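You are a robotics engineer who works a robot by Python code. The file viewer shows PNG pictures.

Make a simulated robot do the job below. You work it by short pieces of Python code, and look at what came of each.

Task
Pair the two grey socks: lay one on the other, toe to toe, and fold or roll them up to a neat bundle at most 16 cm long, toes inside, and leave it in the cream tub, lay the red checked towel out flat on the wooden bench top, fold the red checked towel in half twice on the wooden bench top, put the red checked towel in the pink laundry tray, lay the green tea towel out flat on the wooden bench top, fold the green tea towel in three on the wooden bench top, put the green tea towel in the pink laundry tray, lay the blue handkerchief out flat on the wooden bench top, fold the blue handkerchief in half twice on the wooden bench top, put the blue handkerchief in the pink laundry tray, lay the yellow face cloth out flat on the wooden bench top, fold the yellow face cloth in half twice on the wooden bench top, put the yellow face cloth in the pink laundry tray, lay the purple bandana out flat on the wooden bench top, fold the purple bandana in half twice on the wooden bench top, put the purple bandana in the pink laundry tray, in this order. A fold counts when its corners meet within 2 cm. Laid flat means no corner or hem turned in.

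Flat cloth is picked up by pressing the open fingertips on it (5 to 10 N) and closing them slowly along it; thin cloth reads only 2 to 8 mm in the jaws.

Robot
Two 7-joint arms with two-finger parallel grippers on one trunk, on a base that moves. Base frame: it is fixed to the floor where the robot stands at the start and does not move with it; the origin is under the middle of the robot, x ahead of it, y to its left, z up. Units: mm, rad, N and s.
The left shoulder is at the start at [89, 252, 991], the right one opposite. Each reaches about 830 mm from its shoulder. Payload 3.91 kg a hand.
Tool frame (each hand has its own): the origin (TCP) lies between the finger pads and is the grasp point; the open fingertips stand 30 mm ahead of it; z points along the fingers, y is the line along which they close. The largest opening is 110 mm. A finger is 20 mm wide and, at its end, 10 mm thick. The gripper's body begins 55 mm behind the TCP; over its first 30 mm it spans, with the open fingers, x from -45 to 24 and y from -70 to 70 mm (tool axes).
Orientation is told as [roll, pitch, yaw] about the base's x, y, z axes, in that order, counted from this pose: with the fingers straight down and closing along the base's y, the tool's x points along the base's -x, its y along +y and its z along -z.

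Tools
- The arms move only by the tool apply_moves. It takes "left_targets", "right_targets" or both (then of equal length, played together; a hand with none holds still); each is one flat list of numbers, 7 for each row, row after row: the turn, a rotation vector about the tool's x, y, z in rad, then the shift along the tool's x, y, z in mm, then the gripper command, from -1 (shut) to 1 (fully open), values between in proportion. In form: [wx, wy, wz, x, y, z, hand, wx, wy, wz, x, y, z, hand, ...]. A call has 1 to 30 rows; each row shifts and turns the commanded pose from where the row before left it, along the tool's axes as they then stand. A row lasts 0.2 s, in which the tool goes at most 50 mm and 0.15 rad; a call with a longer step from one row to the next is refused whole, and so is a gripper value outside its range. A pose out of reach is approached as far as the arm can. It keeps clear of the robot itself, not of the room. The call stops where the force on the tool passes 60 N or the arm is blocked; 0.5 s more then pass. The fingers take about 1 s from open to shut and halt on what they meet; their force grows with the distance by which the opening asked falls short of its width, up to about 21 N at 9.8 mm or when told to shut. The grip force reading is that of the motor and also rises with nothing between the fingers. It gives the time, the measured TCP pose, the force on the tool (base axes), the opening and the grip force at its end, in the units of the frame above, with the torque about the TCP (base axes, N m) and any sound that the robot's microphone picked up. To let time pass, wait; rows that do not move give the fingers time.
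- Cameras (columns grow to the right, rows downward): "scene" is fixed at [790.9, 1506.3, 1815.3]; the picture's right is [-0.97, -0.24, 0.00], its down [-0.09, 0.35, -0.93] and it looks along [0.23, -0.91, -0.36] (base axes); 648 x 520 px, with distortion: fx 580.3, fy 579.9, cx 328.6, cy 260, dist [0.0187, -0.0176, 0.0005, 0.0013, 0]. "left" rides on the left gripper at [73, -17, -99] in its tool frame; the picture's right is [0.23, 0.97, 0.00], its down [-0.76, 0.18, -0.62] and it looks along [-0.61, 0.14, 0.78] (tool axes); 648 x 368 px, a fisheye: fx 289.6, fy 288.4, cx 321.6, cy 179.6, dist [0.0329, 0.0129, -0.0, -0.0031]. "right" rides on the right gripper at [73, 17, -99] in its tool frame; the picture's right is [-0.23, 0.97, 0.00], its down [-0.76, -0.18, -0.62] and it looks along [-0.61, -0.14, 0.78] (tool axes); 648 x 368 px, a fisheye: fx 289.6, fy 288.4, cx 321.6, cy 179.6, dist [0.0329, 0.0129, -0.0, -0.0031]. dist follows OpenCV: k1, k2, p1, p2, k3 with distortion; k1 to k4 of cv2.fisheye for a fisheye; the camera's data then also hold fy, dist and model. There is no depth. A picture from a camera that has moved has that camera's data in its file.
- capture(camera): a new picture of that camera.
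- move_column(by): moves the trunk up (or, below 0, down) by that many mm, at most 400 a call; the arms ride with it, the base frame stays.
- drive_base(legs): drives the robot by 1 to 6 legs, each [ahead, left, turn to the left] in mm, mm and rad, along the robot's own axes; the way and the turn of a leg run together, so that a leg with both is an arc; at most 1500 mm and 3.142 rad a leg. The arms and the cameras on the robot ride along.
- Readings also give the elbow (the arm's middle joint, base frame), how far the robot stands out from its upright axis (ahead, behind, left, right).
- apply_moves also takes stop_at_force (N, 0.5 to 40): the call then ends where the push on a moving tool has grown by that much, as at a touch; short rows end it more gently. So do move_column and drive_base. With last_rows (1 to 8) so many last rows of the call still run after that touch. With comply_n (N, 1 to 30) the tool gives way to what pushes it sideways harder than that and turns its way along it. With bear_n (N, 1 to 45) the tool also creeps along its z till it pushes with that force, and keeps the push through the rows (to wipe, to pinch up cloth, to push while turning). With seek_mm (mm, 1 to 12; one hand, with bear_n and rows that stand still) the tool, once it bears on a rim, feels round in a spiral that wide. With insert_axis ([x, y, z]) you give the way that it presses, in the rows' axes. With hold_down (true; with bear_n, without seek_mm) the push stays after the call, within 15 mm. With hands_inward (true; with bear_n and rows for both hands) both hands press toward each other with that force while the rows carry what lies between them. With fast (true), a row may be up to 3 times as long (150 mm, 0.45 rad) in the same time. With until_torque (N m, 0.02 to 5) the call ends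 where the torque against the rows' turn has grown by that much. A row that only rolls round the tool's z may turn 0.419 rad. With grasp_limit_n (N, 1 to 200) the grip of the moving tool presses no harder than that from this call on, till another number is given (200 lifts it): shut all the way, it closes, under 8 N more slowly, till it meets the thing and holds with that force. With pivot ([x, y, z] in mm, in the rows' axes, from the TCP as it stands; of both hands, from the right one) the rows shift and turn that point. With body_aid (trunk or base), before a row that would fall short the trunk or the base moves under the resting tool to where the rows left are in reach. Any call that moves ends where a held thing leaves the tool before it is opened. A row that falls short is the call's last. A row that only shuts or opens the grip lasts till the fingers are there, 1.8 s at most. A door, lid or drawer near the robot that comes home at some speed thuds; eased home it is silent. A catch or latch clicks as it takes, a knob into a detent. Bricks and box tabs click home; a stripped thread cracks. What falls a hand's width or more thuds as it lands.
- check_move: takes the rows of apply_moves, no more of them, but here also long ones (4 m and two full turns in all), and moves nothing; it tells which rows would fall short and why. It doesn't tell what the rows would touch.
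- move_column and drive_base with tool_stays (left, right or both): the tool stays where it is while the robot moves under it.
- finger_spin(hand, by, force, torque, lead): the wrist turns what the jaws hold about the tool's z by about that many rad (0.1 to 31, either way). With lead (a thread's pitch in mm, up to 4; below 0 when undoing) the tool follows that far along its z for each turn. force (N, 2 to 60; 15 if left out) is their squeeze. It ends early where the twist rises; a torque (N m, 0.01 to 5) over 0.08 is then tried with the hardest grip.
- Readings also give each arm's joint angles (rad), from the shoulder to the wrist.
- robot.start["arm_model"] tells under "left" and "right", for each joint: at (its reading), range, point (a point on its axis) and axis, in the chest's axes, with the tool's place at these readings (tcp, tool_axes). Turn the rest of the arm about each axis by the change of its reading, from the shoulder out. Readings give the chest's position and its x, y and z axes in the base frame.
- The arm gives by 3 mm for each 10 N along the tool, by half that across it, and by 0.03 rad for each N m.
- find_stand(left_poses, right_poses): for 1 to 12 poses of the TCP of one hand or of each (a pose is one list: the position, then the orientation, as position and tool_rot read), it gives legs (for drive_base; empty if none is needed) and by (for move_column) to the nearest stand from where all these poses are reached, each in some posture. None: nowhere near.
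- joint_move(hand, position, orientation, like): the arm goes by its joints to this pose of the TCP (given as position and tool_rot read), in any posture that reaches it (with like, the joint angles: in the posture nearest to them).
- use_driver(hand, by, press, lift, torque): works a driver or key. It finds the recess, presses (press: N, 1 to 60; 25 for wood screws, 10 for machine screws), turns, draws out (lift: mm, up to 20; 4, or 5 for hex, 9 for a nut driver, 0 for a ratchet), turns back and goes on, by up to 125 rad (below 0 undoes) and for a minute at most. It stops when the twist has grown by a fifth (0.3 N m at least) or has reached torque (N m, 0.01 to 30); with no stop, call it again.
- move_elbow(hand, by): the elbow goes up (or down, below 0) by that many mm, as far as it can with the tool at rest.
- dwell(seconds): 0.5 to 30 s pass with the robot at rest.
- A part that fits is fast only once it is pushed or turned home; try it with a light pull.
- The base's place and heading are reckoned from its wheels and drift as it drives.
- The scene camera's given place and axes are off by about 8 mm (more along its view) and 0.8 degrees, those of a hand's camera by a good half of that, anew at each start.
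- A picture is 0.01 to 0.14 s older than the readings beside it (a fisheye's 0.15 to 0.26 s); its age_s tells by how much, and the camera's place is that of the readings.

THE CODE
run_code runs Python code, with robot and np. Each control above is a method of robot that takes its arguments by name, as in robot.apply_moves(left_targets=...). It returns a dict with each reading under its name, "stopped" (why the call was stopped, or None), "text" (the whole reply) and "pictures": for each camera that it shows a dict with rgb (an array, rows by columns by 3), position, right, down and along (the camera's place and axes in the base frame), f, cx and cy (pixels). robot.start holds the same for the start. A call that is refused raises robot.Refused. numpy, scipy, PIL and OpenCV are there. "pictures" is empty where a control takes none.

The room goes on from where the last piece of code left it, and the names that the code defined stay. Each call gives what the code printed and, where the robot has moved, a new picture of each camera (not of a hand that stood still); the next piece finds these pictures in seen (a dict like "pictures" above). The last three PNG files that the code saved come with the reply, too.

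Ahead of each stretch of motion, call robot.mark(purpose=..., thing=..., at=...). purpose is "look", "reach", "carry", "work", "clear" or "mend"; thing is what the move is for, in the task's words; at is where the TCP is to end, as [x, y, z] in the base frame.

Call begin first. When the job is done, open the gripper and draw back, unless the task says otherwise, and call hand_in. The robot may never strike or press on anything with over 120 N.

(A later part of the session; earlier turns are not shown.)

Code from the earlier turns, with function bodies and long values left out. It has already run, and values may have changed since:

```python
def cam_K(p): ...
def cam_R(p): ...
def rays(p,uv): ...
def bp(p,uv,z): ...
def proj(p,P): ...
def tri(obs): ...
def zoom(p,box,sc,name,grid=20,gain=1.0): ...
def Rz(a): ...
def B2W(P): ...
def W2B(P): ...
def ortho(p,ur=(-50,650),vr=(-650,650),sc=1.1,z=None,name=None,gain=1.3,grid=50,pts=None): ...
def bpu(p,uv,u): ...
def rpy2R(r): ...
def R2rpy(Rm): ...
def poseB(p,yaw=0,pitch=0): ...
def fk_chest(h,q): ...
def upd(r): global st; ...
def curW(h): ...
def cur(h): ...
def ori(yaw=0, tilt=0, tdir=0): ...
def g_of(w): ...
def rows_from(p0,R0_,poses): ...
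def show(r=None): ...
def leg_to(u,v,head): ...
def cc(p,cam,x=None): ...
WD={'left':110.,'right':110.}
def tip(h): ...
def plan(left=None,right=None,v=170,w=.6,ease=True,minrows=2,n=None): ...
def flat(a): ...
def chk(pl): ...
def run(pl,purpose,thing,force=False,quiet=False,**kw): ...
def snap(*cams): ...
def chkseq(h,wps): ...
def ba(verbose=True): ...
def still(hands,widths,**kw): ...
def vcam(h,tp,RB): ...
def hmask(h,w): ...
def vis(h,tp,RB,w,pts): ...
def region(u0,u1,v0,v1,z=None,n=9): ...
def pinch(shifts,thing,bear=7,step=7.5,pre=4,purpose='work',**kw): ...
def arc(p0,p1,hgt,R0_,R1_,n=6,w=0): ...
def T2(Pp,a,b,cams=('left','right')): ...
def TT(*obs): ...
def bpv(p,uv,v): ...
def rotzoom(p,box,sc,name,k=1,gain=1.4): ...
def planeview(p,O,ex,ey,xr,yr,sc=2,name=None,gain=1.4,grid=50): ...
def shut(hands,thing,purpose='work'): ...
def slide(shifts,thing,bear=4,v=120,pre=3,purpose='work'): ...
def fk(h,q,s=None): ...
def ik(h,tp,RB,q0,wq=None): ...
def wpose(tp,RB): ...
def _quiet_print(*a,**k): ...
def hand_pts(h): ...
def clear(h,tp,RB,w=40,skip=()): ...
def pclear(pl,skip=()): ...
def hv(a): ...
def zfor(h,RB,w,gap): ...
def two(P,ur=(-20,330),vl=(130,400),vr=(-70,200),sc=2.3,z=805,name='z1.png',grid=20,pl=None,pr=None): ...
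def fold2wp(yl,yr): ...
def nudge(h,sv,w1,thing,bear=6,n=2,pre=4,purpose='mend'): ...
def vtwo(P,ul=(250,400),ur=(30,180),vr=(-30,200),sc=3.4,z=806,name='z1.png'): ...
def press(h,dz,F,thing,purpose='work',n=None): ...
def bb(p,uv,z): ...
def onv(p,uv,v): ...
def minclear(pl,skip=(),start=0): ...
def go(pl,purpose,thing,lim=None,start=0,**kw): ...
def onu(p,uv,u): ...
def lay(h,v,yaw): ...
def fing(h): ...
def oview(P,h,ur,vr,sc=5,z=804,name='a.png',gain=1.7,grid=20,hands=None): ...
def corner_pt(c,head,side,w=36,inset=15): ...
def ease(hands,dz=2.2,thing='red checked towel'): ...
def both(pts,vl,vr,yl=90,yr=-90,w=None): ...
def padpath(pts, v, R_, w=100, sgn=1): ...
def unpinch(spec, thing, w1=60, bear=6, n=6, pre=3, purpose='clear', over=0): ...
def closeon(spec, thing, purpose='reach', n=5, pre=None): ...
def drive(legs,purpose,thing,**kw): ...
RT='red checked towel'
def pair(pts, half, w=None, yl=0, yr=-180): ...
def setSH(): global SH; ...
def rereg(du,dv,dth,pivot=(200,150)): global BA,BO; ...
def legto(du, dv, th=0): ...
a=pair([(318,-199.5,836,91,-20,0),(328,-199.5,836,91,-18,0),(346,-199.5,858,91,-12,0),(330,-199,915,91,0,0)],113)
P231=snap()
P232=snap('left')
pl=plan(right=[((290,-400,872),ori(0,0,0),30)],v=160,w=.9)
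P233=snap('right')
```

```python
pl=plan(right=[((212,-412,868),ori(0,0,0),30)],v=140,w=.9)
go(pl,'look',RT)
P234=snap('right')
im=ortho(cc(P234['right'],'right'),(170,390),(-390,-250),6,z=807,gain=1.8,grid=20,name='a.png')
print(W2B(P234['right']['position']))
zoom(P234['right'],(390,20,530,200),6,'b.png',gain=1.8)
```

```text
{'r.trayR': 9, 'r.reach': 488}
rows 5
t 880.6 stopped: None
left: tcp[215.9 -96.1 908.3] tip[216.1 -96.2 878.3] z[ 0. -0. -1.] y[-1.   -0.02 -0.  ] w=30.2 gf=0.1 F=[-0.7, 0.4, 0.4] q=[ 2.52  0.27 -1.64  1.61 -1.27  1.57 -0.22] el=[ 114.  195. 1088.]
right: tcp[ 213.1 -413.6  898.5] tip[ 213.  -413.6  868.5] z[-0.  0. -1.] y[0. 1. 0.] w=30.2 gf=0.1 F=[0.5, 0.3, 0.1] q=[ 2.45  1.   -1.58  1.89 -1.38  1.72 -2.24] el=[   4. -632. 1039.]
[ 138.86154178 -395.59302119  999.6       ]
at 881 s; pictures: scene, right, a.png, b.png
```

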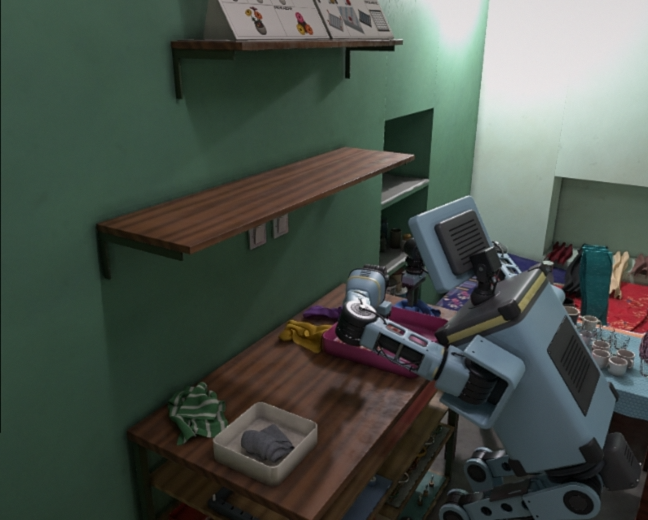

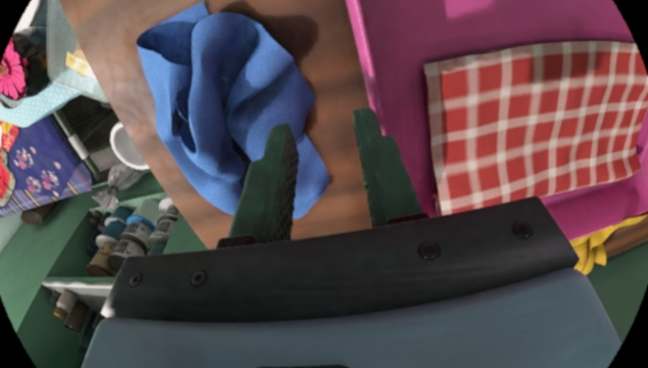

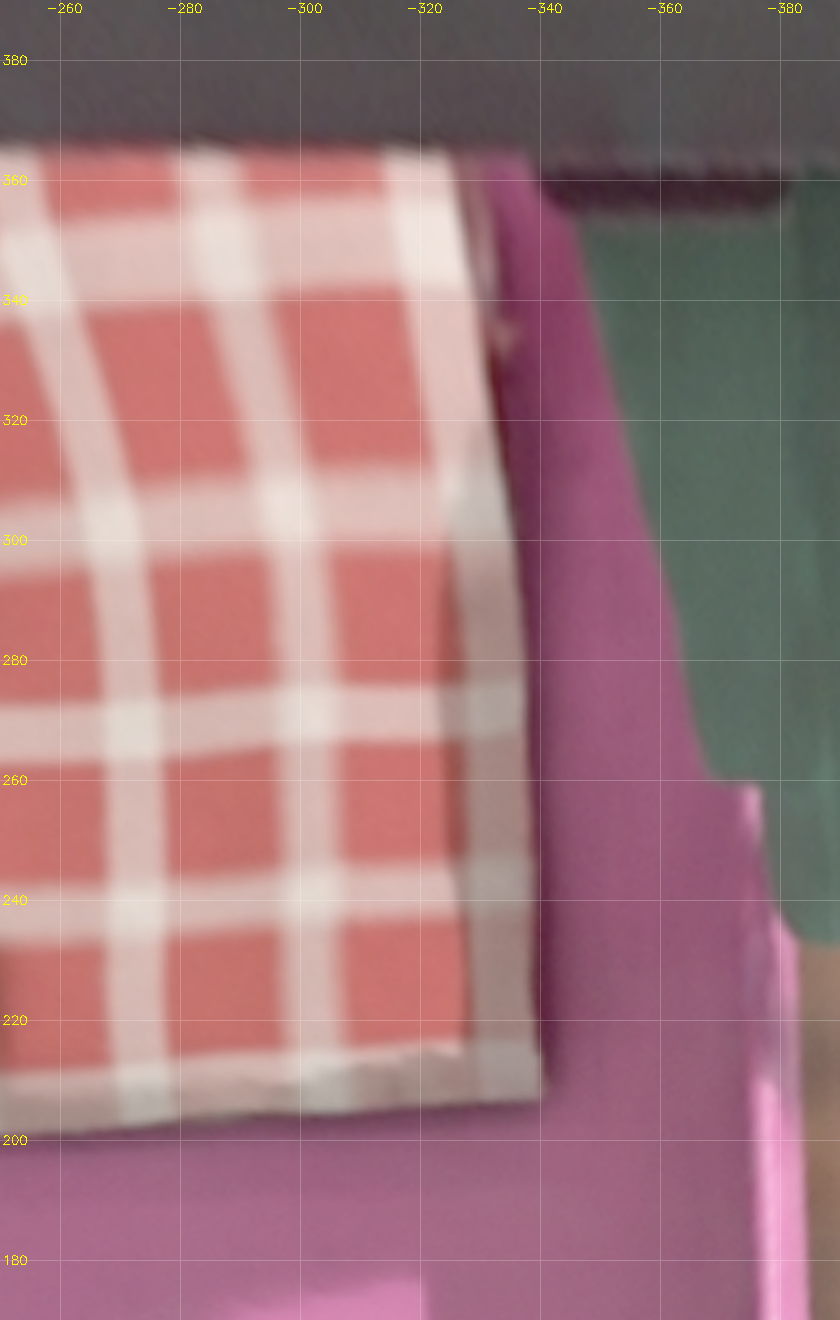

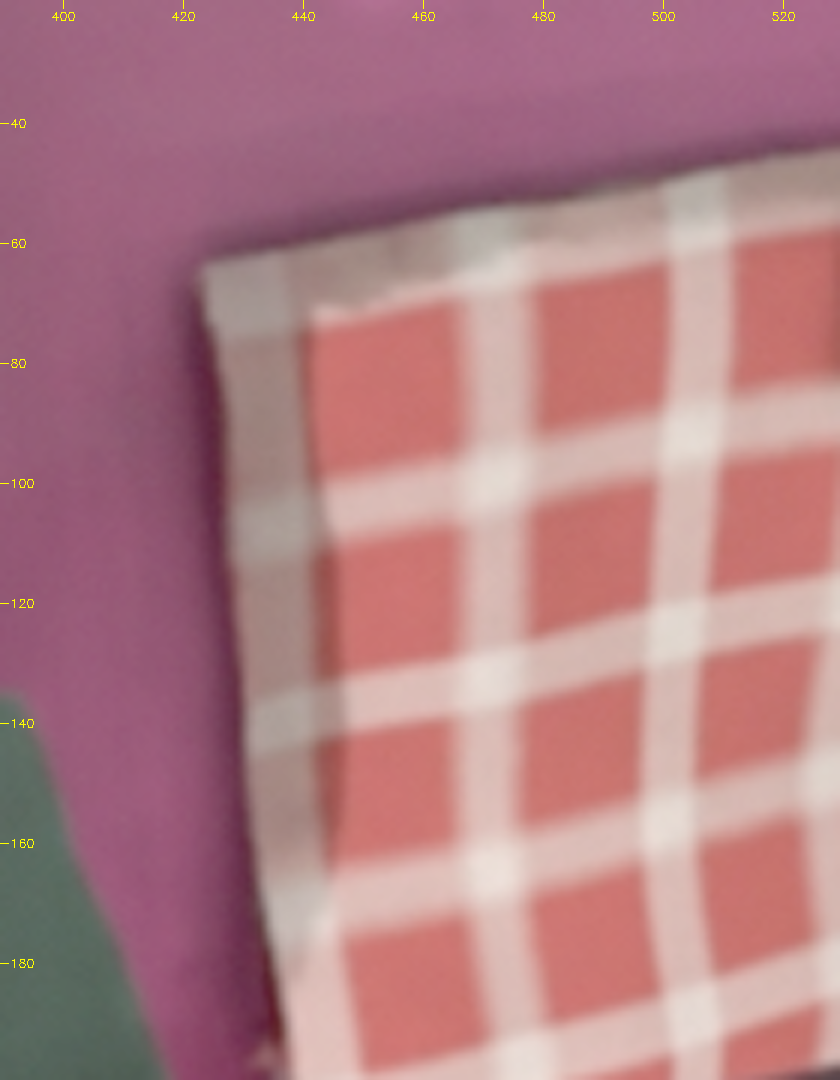

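```python
zoom(P233['right'],(400,70,470,175),11,'a.png',gain=2.0,grid=10)
zoom(P231['right'],(270,50,370,120),10,'b.png',gain=1.6,grid=10)
zoom(P234['right'],(415,160,475,220),14,'c.png',gain=2.0,grid=10)
```

```text
at 881 s; pictures: a.png, b.png, c.png
```

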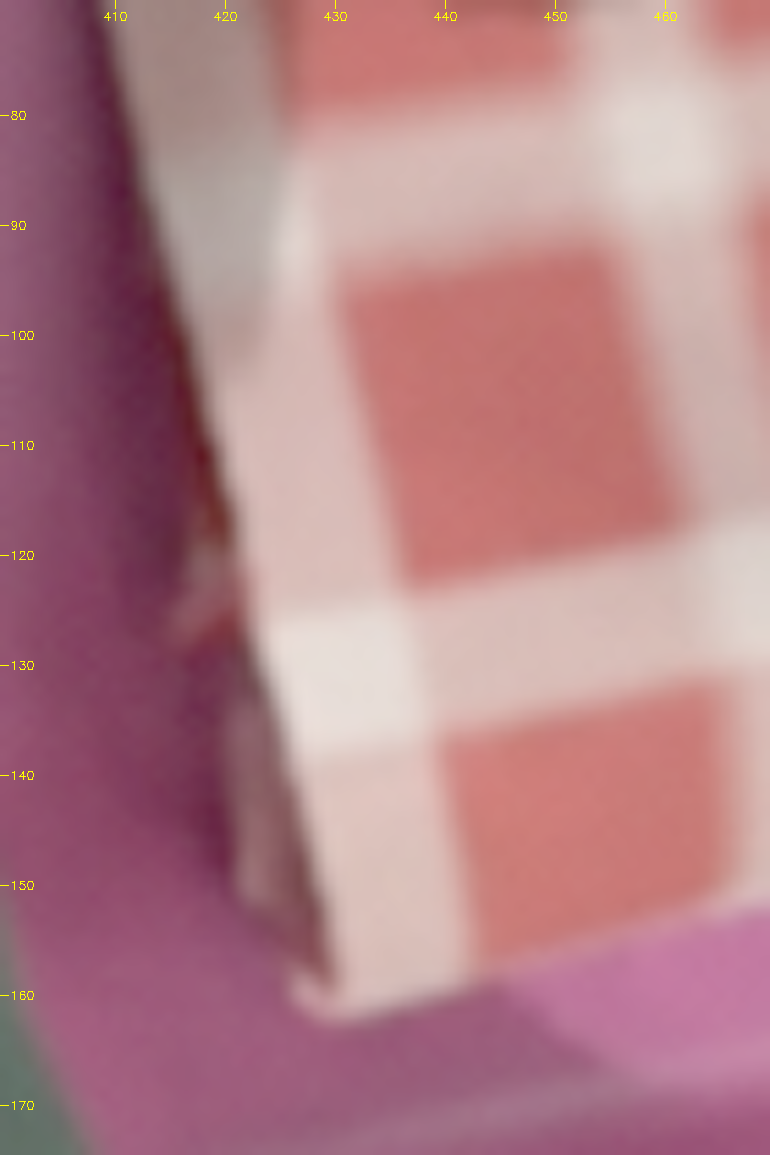

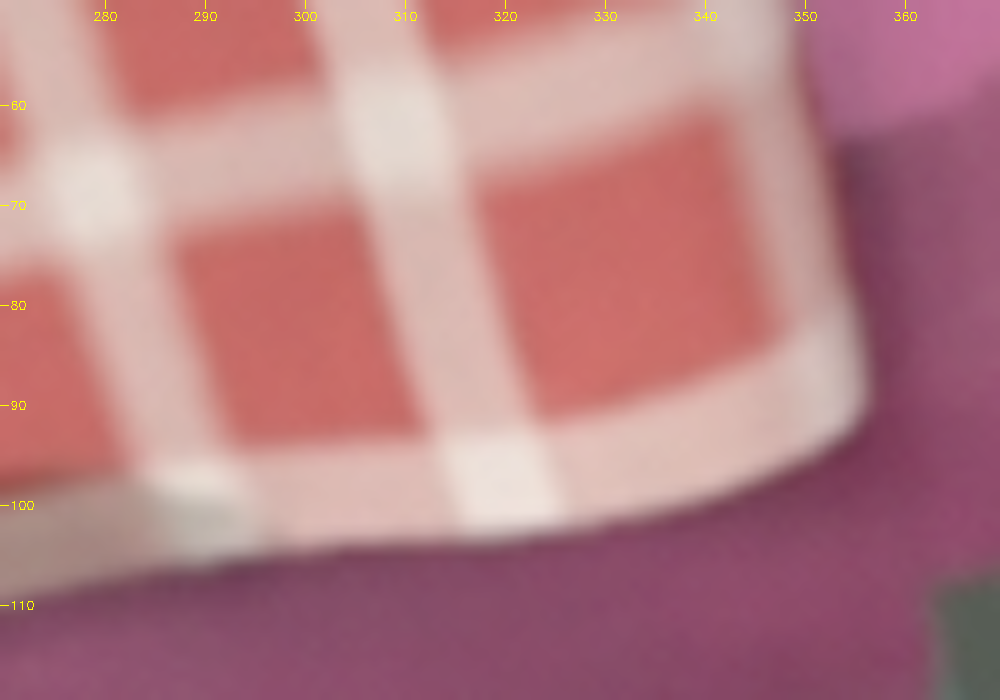

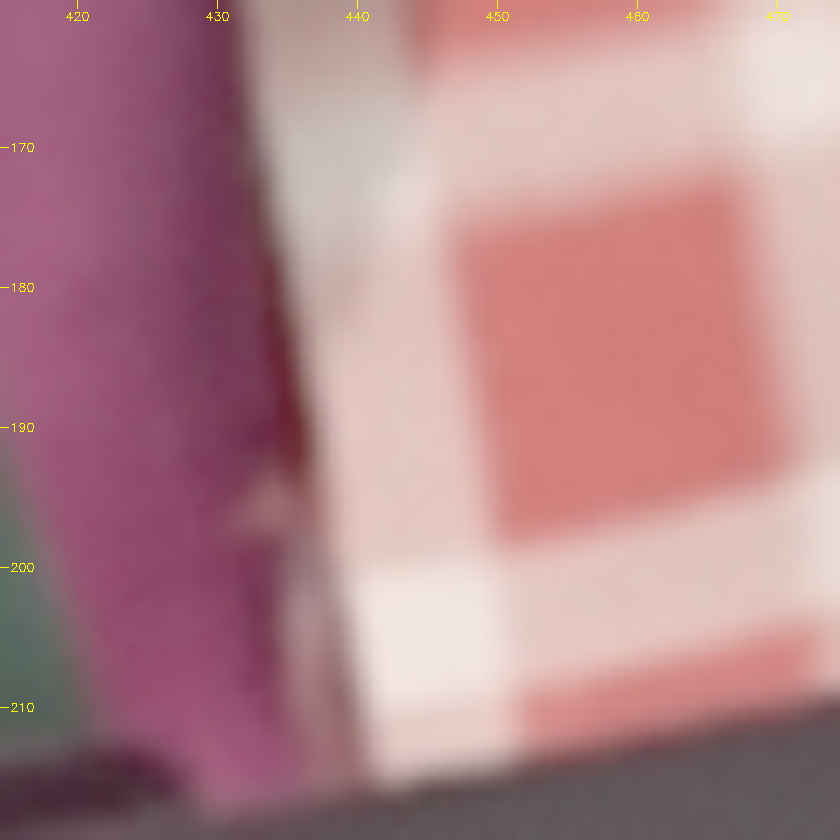

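```python
print('s56',TT((P233['right'],'right',(420,89)),(P234['right'],'right',(439,171)),(P231['right'],'right',(290,101))))
print('s26',TT((P233['right'],'right',(431,130)),(P234['right'],'right',(446,205)),(P231['right'],'right',(320,98))))
print('apex',TT((P233['right'],'right',(430,161)),(P231['right'],'right',(354,91))))
print('kink',TT((P233['right'],'right',(416,127)),(P234['right'],'right',(431.5,197))))
print('corner',TT((P234['right'],'right',(423,63)),(P231['right'],'right',(207,129))))
print('s86',TT((P233['right'],'right',(412,45)),(P234['right'],'right',(436,139))))
c=cc(P233['right'],'right');print(bb(c,(422,150),806),bb(c,(421,133),806))
```

```text
s56 (array([ 301., -330.,  813.]), [1.6, 1.4, 0.7])
s26 (array([ 329., -328.,  827.]), [1.1, 1.0, 0.7])
apex (array([ 357., -328.,  827.]), [1.1, 1.1])
kink (array([ 341., -333.,  801.]), [1.3, 1.3])
corner (array([ 209., -341.,  803.]), [1.9, 1.9])
s86 (array([ 272., -331.,  806.]), [0.9, 0.9])
[ 361. -329.  806.] [ 344. -329.  806.]
at 881 s; pictures: none, as the robot has not moved
```

```python
pl=plan(left=[((290,-97,880),ori(91,2,0),50),((328,-98,846),ori(91,3,0),54)],right=[((285,-350,900),ori(-50,2,0),50),((339,-307,846),ori(-89,3,0),54)],v=150,w=.8)
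go(pl,'mend',RT,lim=dict(trayF=2))
P235=snap()
oview(P235,'left',(250,420),(-190,-30),sc=5.5,z=815,name='a.png')
oview(P235,'right',(250,420),(-390,-230),sc=5.5,z=815,name='b.png')
```

```text
{'l.reach': 565, 'l.ftip': 43.1, 'l.trayL': 33, 'l.trayF': 17, 'r.reach': 532, 'r.ftip': 43.1, 'r.trayR': 13, 'r.trayF': 6}
rows 13
t 884.0 stopped: None
left: tcp[326.3 -97.9 874.7] tip[327.8 -98.  844.7] z[ 0.05 -0.   -1.  ] y[-1.   -0.01 -0.05] w=53.5 gf=0.0 F=[0.2, 0.5, -0.4] q=[ 2.41  0.12 -1.68  1.14 -1.39  1.55 -0.55] el=[ 128.  149. 1057.]
right: tcp[ 336.7 -303.7  874.8] tip[ 338.3 -303.8  844.8] z[ 0.05 -0.   -1.  ] y[1.   0.02 0.05] w=53.6 gf=0.2 F=[1.1, -0.5, -1.5] q=[ 2.4   0.54 -1.67  1.38 -1.44  1.57 -0.76] el=[  99. -511. 1048.]
at 884 s; pictures: scene, right, left, a.png, b.png
```

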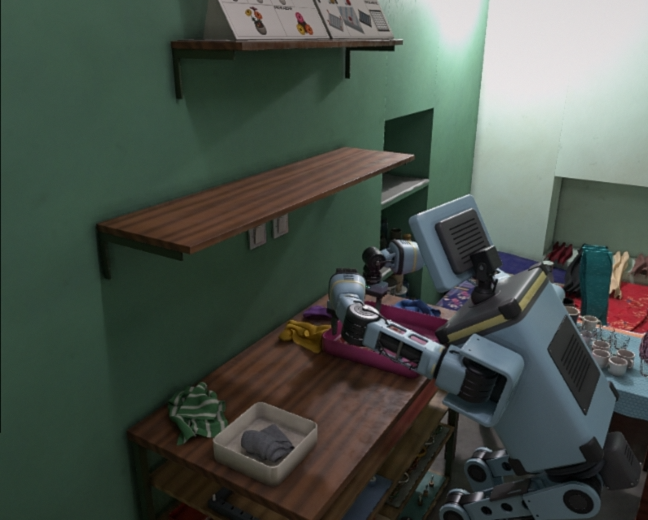

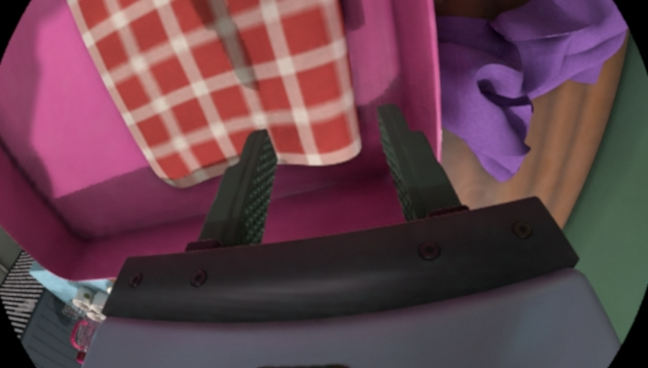

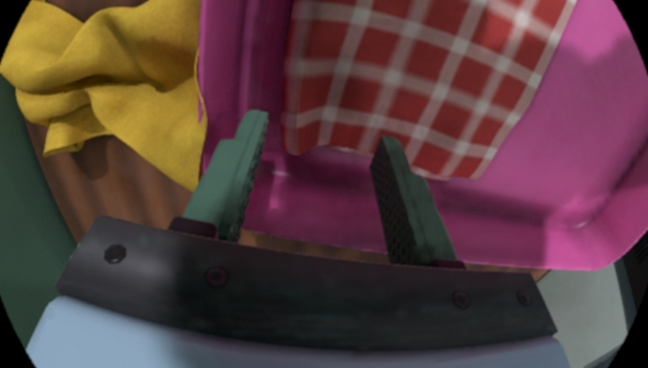

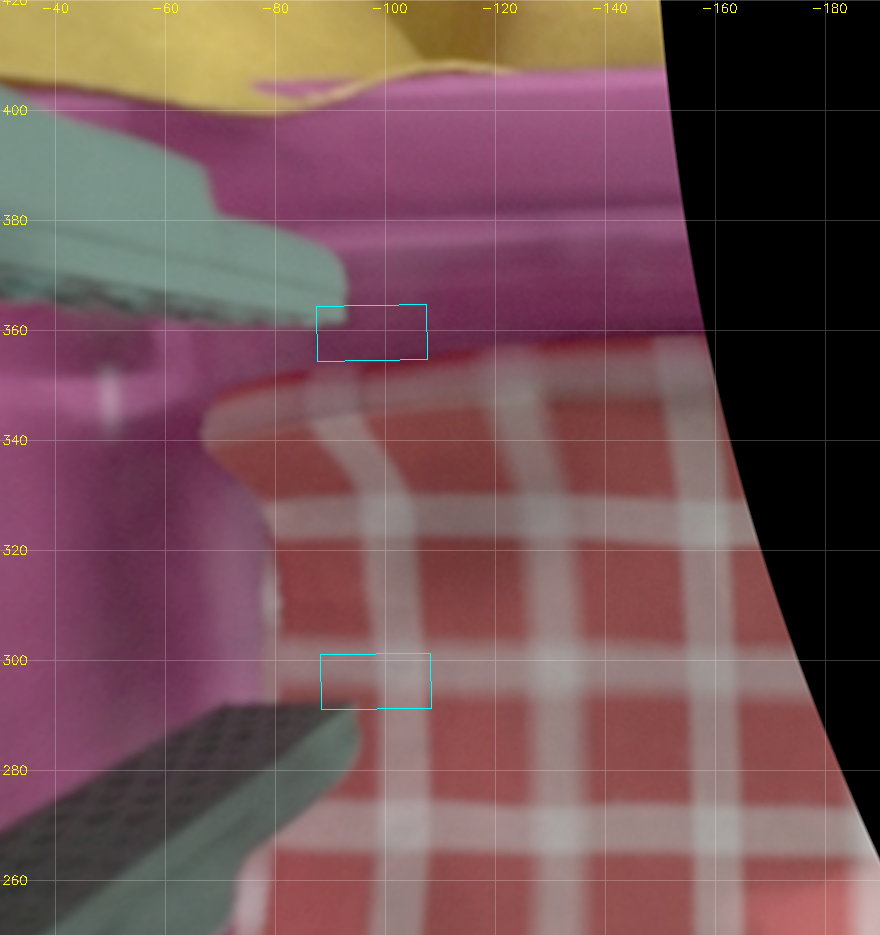

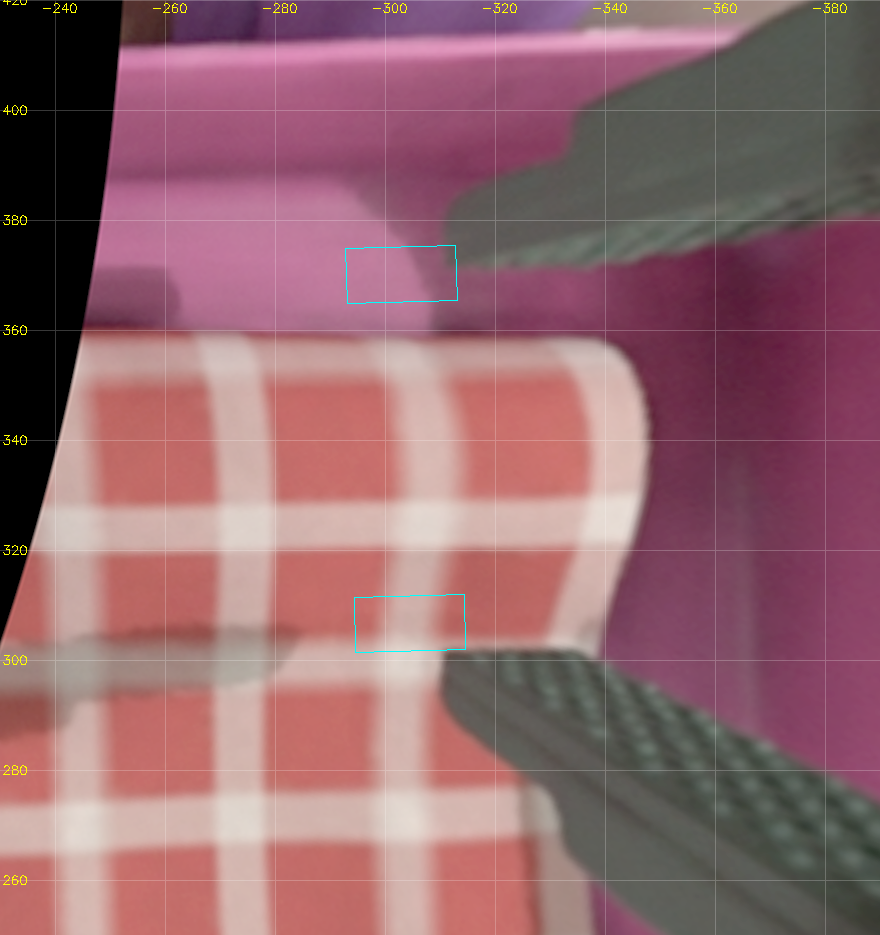

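```python
pl=plan(left=[((332.5,-99,830),ori(91,1,0),54),((332.5,-99,811),ori(91,0,0),54)],right=[((338,-307,830),ori(-89,1,0),54),((338,-307,811),ori(-89,0,0),54)],v=70)
go(pl,'mend',RT,lim=dict(trayF=1))
pinch({'left':(-25,0,0),'right':(-25,0,0)},RT,bear=5,step=8,purpose='mend')
```

```text
{'l.reach': 577, 'l.ftip': 10.0, 'l.trayL': 34, 'l.trayF': 6, 'r.reach': 539, 'r.ftip': 10.0, 'r.trayR': 46, 'r.trayF': 1}
rows 4
t 885.3 stopped: None
left: tcp[332.  -99.4 839.6] tip[332.1 -99.2 809.6] z[ 0.    0.01 -1.  ] y[-1.   -0.02 -0.  ] w=53.5 gf=0.0 F=[-0.6, -0.4, 0.8] q=[ 2.36  0.08 -1.7   1.07 -1.39  1.55 -0.59] el=[ 135.  133. 1036.]
right: tcp[ 336.1 -308.8  841.3] tip[ 336.  -308.9  811.3] z[-0.   -0.01 -1.  ] y[ 1.    0.01 -0.  ] w=53.6 gf=0.0 F=[0.5, -0.2, 0.1] q=[ 2.39  0.52 -1.73  1.34 -1.4   1.54 -0.78] el=[ 104. -508. 1036.]
t 888.2 stopped: None
left: tcp[307.7 -99.1 837. ] tip[307.8 -99.1 807. ] z[ 0.  0. -1.] y[-1.   -0.02 -0.  ] w=5.8 gf=14.6 F=[1.0, -1.6, 5.6] q=[ 2.37  0.14 -1.7   1.22 -1.4   1.53 -0.49] el=[ 130.  153. 1035.]
right: tcp[ 312.8 -308.   838.4] tip[ 312.8 -307.9  808.4] z[-0.  0. -1.] y[1.   0.02 0.  ] w=7.4 gf=14.9 F=[2.0, 0.9, 4.4] q=[ 2.39  0.58 -1.73  1.48 -1.41  1.53 -0.71] el=[  97. -526. 1035.]
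at 888 s; pictures: scene, right, left
```

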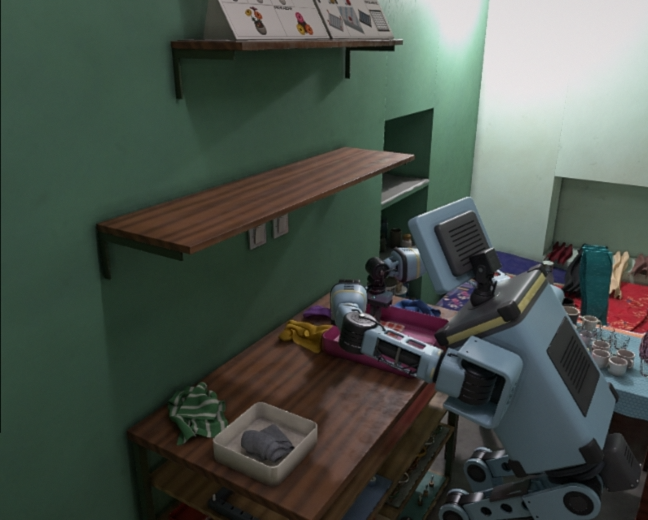

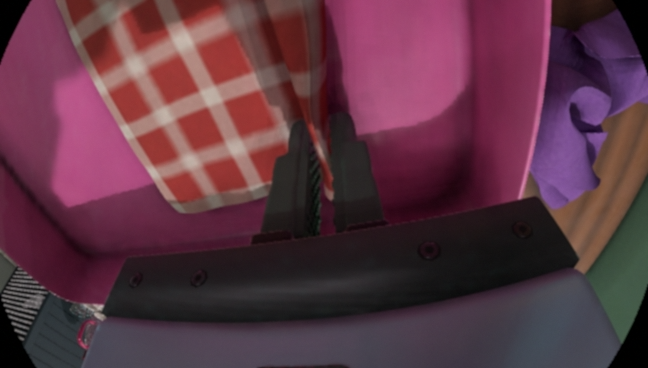

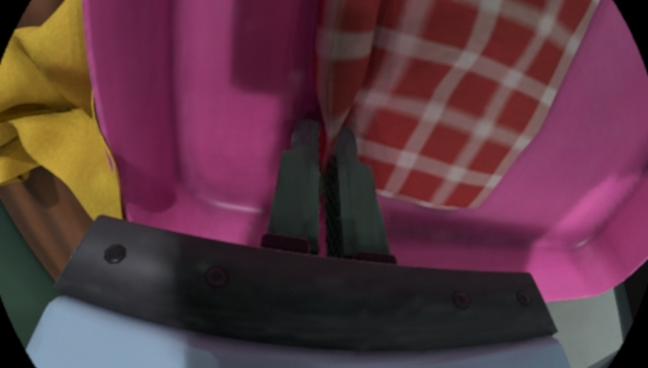

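```python
pl=plan(**pair([(311,-203.5,816,91.4,0,0),(322,-203.3,865,91.3,0,0),(356,-202.5,917,91.2,3,0)],104.5),v=120)
go(pl,'mend',RT)
P236=snap()
zoom(P236['scene'],(320,270,450,385),9,'s.png',gain=1.5)
```

```text
{'l.reach': 602, 'l.ftip': 12.4, 'l.trayL': 35, 'l.trayF': 40, 'r.reach': 565, 'r.ftip': 12.7, 'r.trayR': 47, 'r.trayF': 40}
rows 7
t 890.0 stopped: None
left: tcp[351.5 -98.2 944. ] tip[352.9 -98.2 914. ] z[ 0.05  0.   -1.  ] y[-1.   -0.02 -0.05] w=5.4 gf=13.8 F=[0.3, -0.1, 0.7] q=[ 2.49  0.01 -1.62  0.86 -1.35  1.69 -0.7 ] el=[ 123.  112. 1083.]
right: tcp[ 354.6 -305.8  945.2] tip[ 356.  -305.9  915.2] z[ 0.05 -0.01 -1.  ] y[1.   0.02 0.05] w=7.4 gf=14.6 F=[-0.1, 0.3, 0.3] q=[ 2.52  0.45 -1.67  1.18 -1.36  1.69 -0.87] el=[ 102. -486. 1083.]
at 890 s; pictures: scene, right, left, s.png
```

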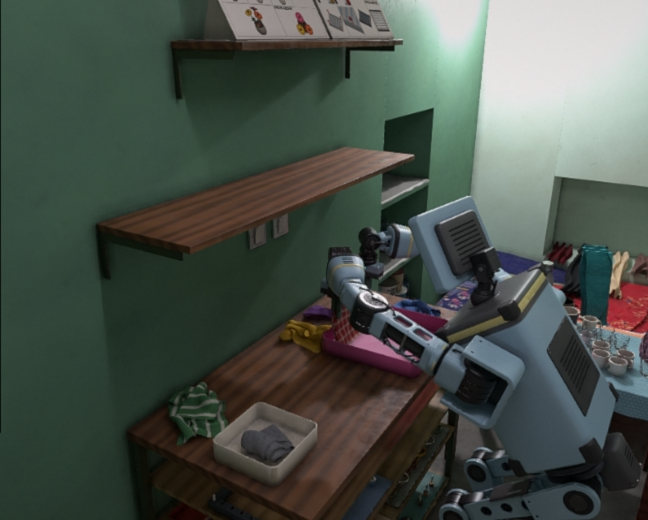

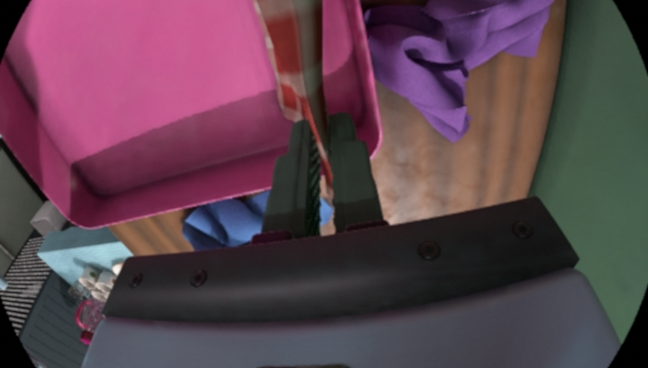

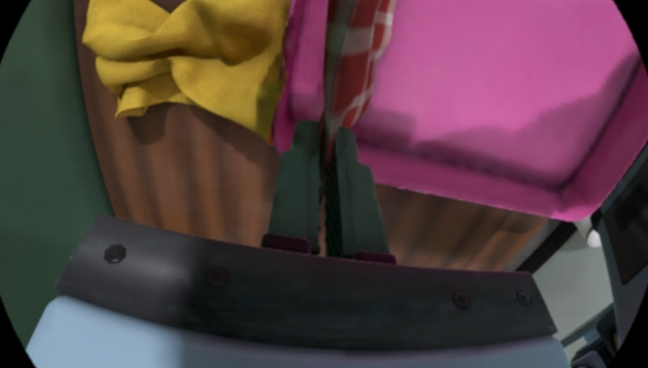

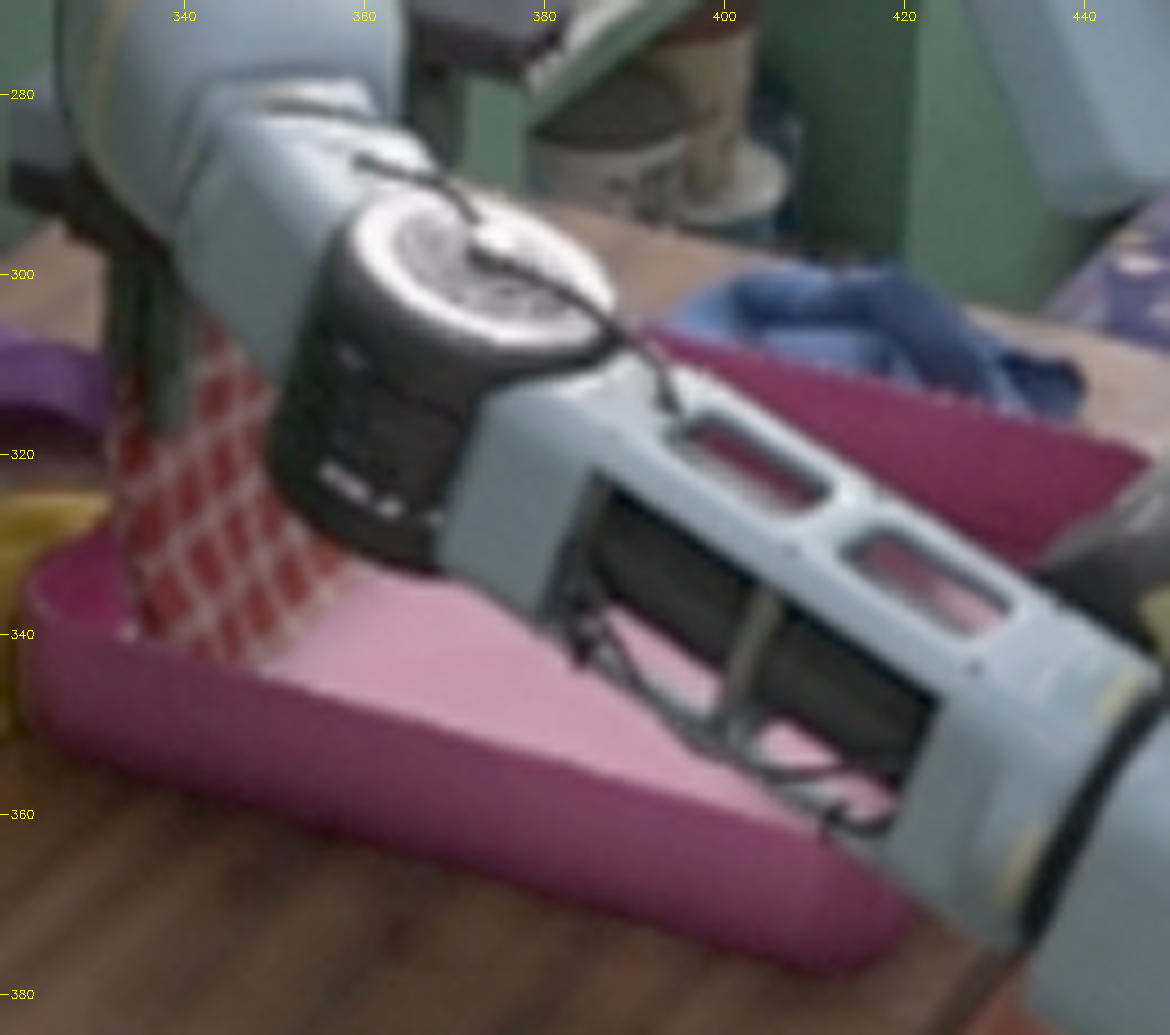

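```python
def rawplan(wp):
    out={};path={}
    for h,L in wp.items():
        pp=np.array([x[0] for x in L],float);rr=np.array([x[1] for x in L]);gg=np.array([WD[h] if x[2] is None else x[2] for x in L],float)
        out[h]=np.array(rows_from(*cur(h),[(p-30*R_[:,2],R_,g_of(g)) for p,R_,g in zip(pp,rr,gg)])).reshape(-1,7);path[h]=(pp,rr,gg)
    return dict(rows=out,path=path,N=len(L))
pl=rawplan(pair([(362,-202.5,926,91.2,3,0),(376,-202,930,91.2,4,0),(272,-204,914,91.2,5,0),(188,-205.5,878,91.2,8,0),(150,-206,846,91.2,10,0),(134,-206.5,828,91.2,12,0)],104.5))
print(chk(pl),minclear(pl))
go(pl,'mend',RT,fast=True)
P237=snap()
oview(P237,'left',(70,300),(-210,-10),sc=4.2,z=806,name='a.png')
oview(P237,'right',(70,300),(-400,-200),sc=4.2,z=806,name='b.png')
```

```text
every row is in reach {('left', 'reach'): 620, ('left', 'ftip'): 24.9, ('left', 'trayN'): 37, ('left', 'trayL'): 37, ('right', 'reach'): 584, ('right', 'ftip'): 24.9, ('right', 'trayN'): 38, ('right', 'trayR'): 44}
{'l.reach': 620, 'l.ftip': 24.9, 'l.trayN': 37, 'l.trayL': 37, 'r.reach': 584, 'r.ftip': 24.9, 'r.trayN': 38, 'r.trayR': 44}
rows 6
t 892.4 stopped: None
left: tcp[125.  -97.8 857.7] tip[131.3 -97.8 828.4] z[ 0.21 -0.   -0.98] y[-0.98 -0.03 -0.21] w=5.4 gf=13.7 F=[-0.4, -1.2, -0.1] q=[ 2.54  0.3  -1.69  2.1  -1.52  1.44  0.24] el=[ 111.  205. 1091.]
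right: tcp[ 132.1 -312.5  856.8] tip[ 138.5 -312.5  827.5] z[ 0.21 -0.   -0.98] y[0.98 0.02 0.21] w=7.3 gf=14.6 F=[-0.2, -0.4, -0.1] q=[ 2.54  0.91 -1.73  2.36 -1.56  1.48 -0.13] el=[  23. -612. 1055.]
at 892 s; pictures: scene, right, left, a.png, b.png
```

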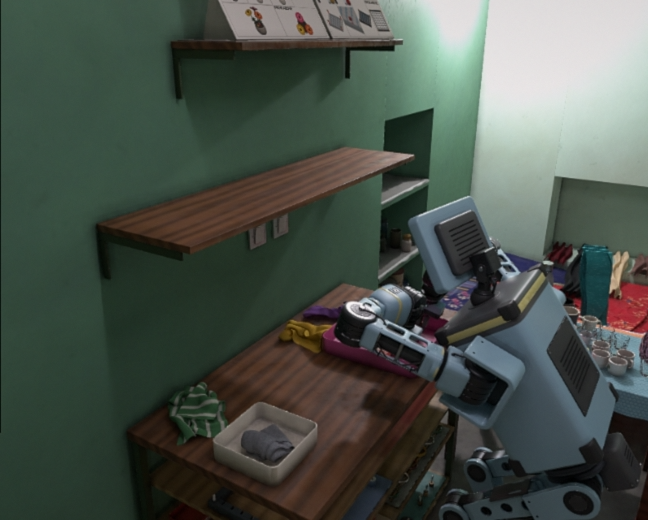

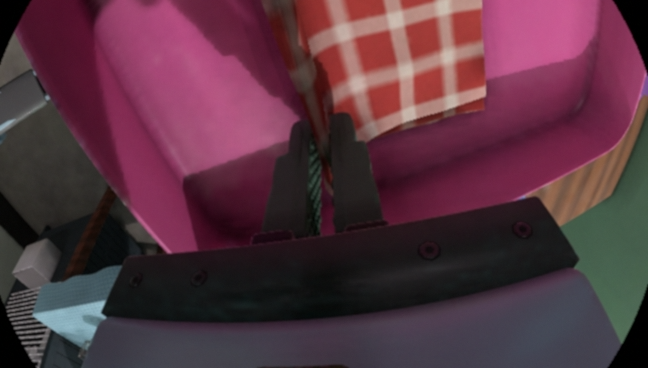

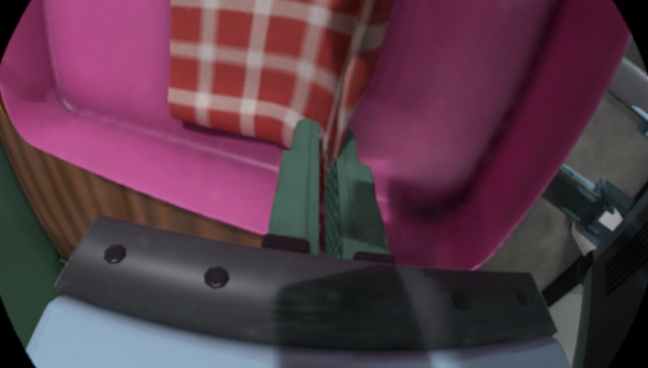

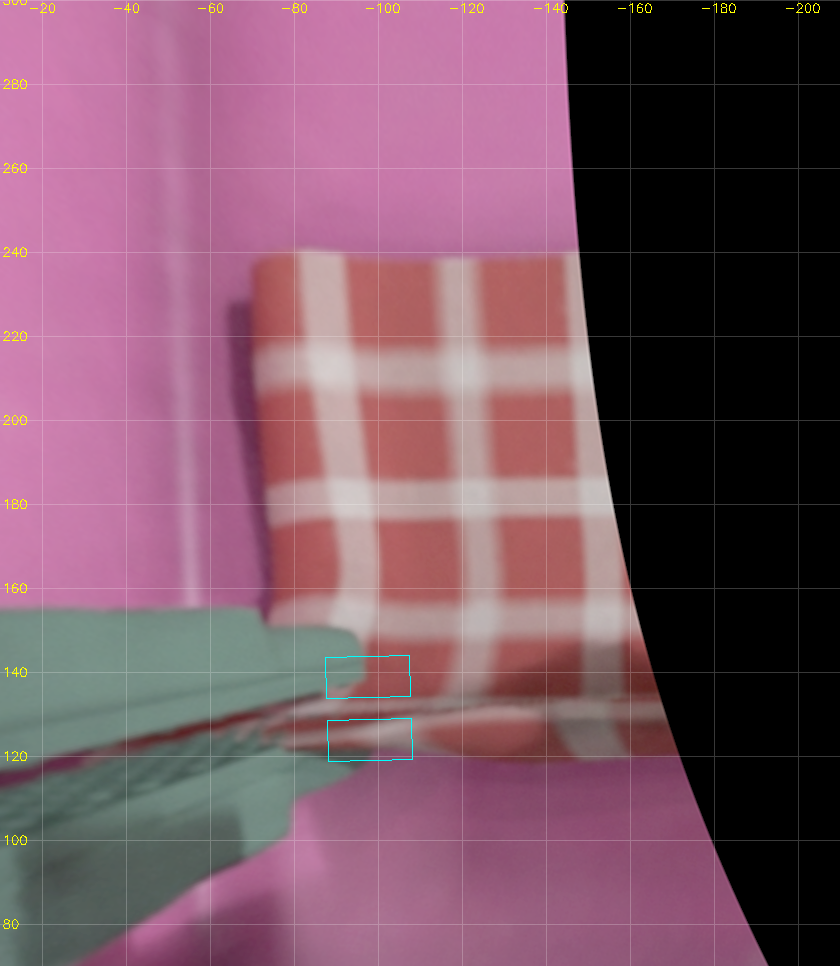

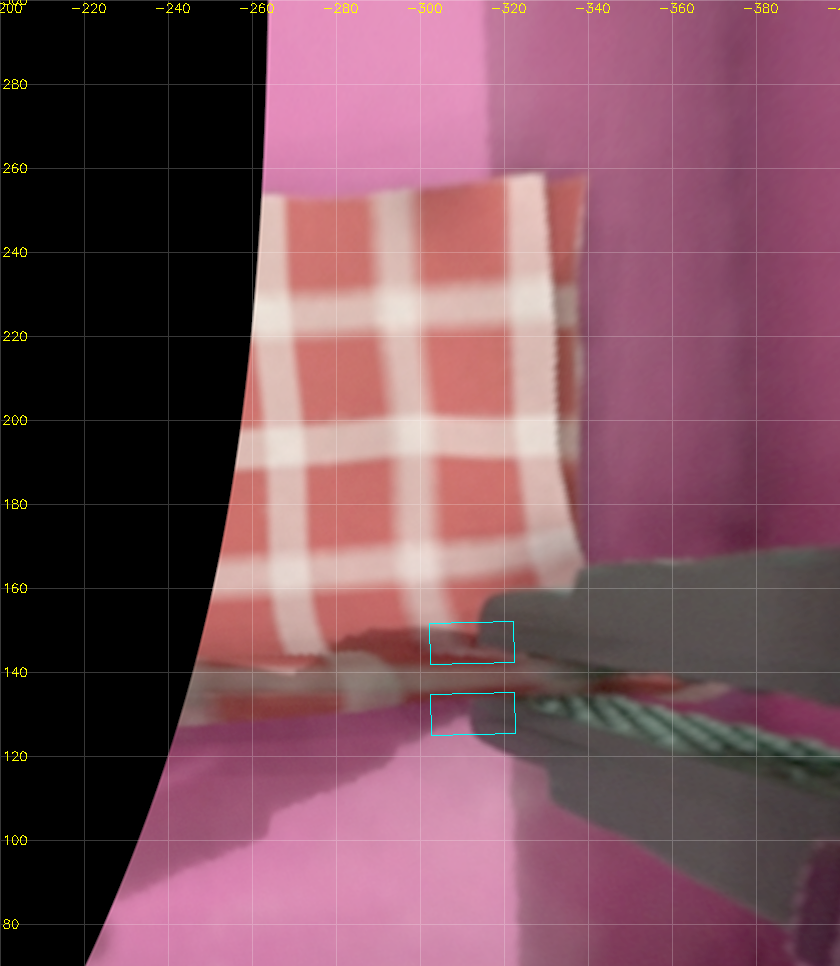

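```python
zoom(P237['right'],(390,60,510,150),9,'a.png',gain=2.0,grid=10)
zoom(P237['left'],(150,70,310,170),7,'b.png',gain=2.0,grid=10)
zoom(P237['right'],(240,0,400,220),5,'c.png',gain=2.0)
```

```text
at 892 s; pictures: a.png, b.png, c.png
```

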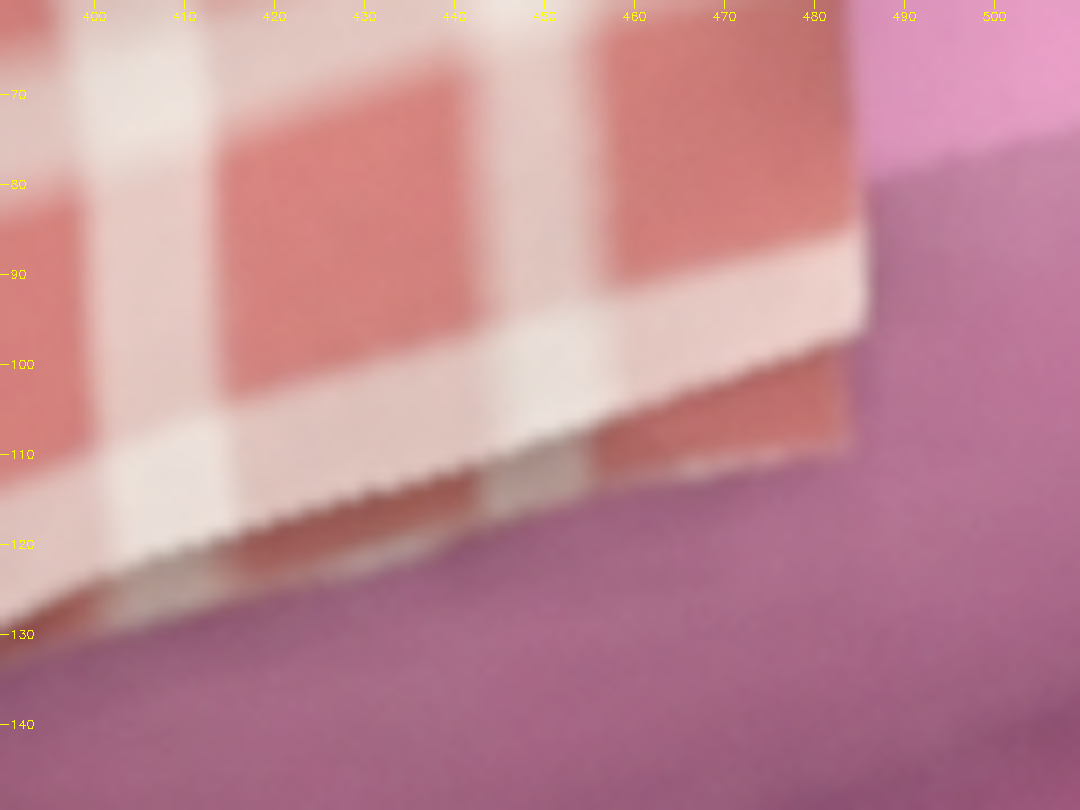

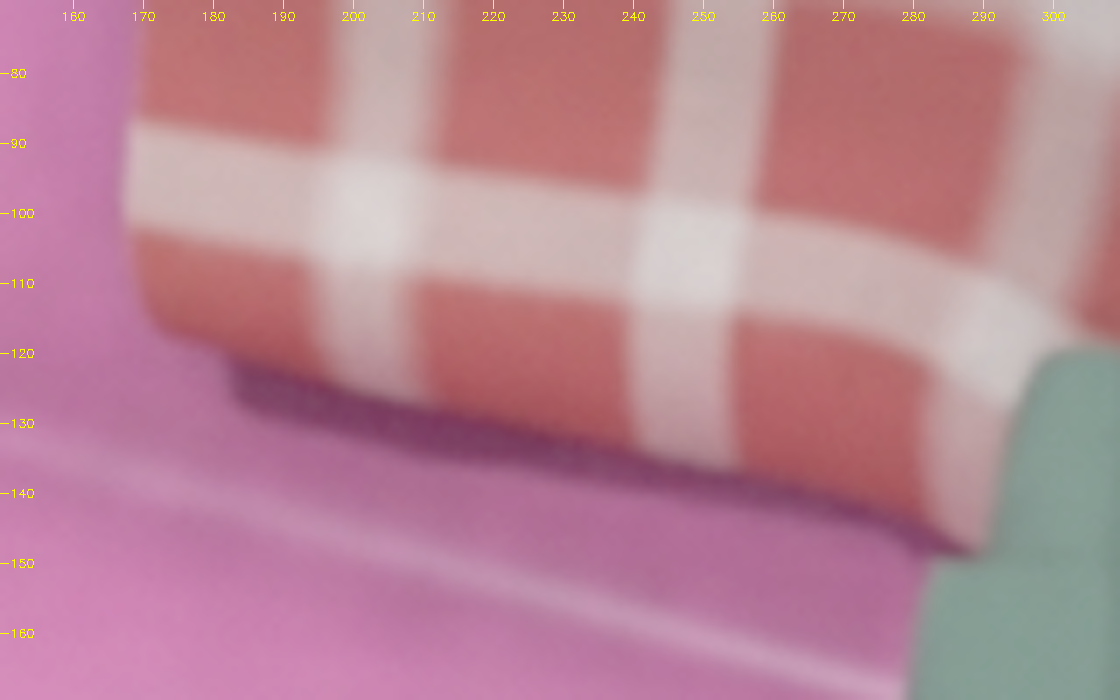

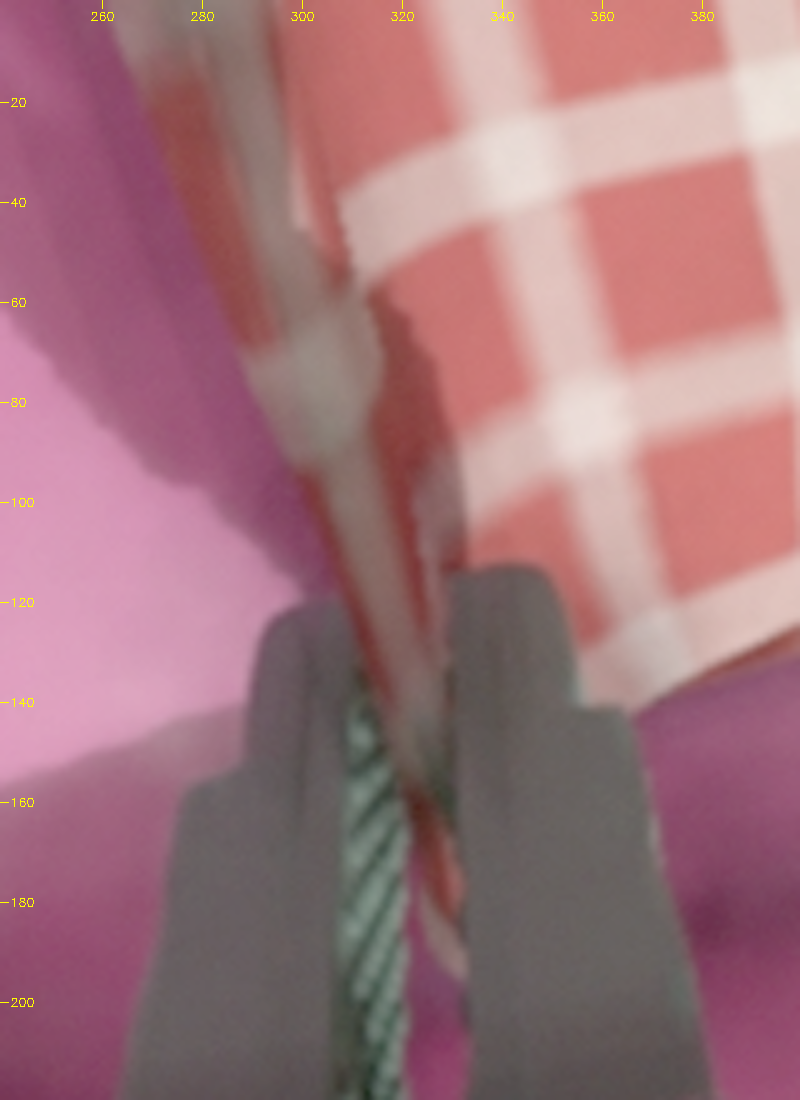

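```python
a=pair([(130,-205.3,824,92,12,0),(120,-205.5,824,92,11,0),(104,-205.5,850,92,6,0),(135,-200,915,91,0,0)],107)
for h in a:
    a[h]=[(p,R_,w) for (p,R_,_),w in zip(a[h],(0,28,32,40))]
pl=plan(**a,v=90)
go(pl,'clear',RT)
P238=snap()
oview(P238,'left',(60,290),(-250,-30),sc=4.2,z=806,name='a.png')
oview(P238,'right',(60,290),(-400,-180),sc=4.2,z=806,name='b.png')
```

```text
{'l.trayN': 26, 'l.reach': 423, 'l.ftip': 19.4, 'l.trayL': 34, 'r.trayN': 33, 'r.trayR': 40, 'r.reach': 369, 'r.ftip': 19.4}
rows 9
t 894.7 stopped: None
left: tcp[133.1 -97.  945.6] tip[133.  -97.  915.6] z[-0.  0. -1.] y[-1.   -0.01  0.  ] w=39.2 gf=0.1 F=[-0.5, 0.5, -1.1] q=[ 2.57  0.31 -1.53  1.86 -1.19  1.62  0.01] el=[ 103.  210. 1110.]
right: tcp[ 137.  -305.4  944.9] tip[ 136.9 -305.4  914.9] z[-0. -0. -1.] y[ 1.    0.02 -0.  ] w=40.6 gf=0.1 F=[-0.2, 0.6, 0.5] q=[ 2.63  0.82 -1.6   2.11 -1.17  1.67 -0.28] el=[  32. -591. 1094.]
at 895 s; pictures: scene, right, left, a.png, b.png
```

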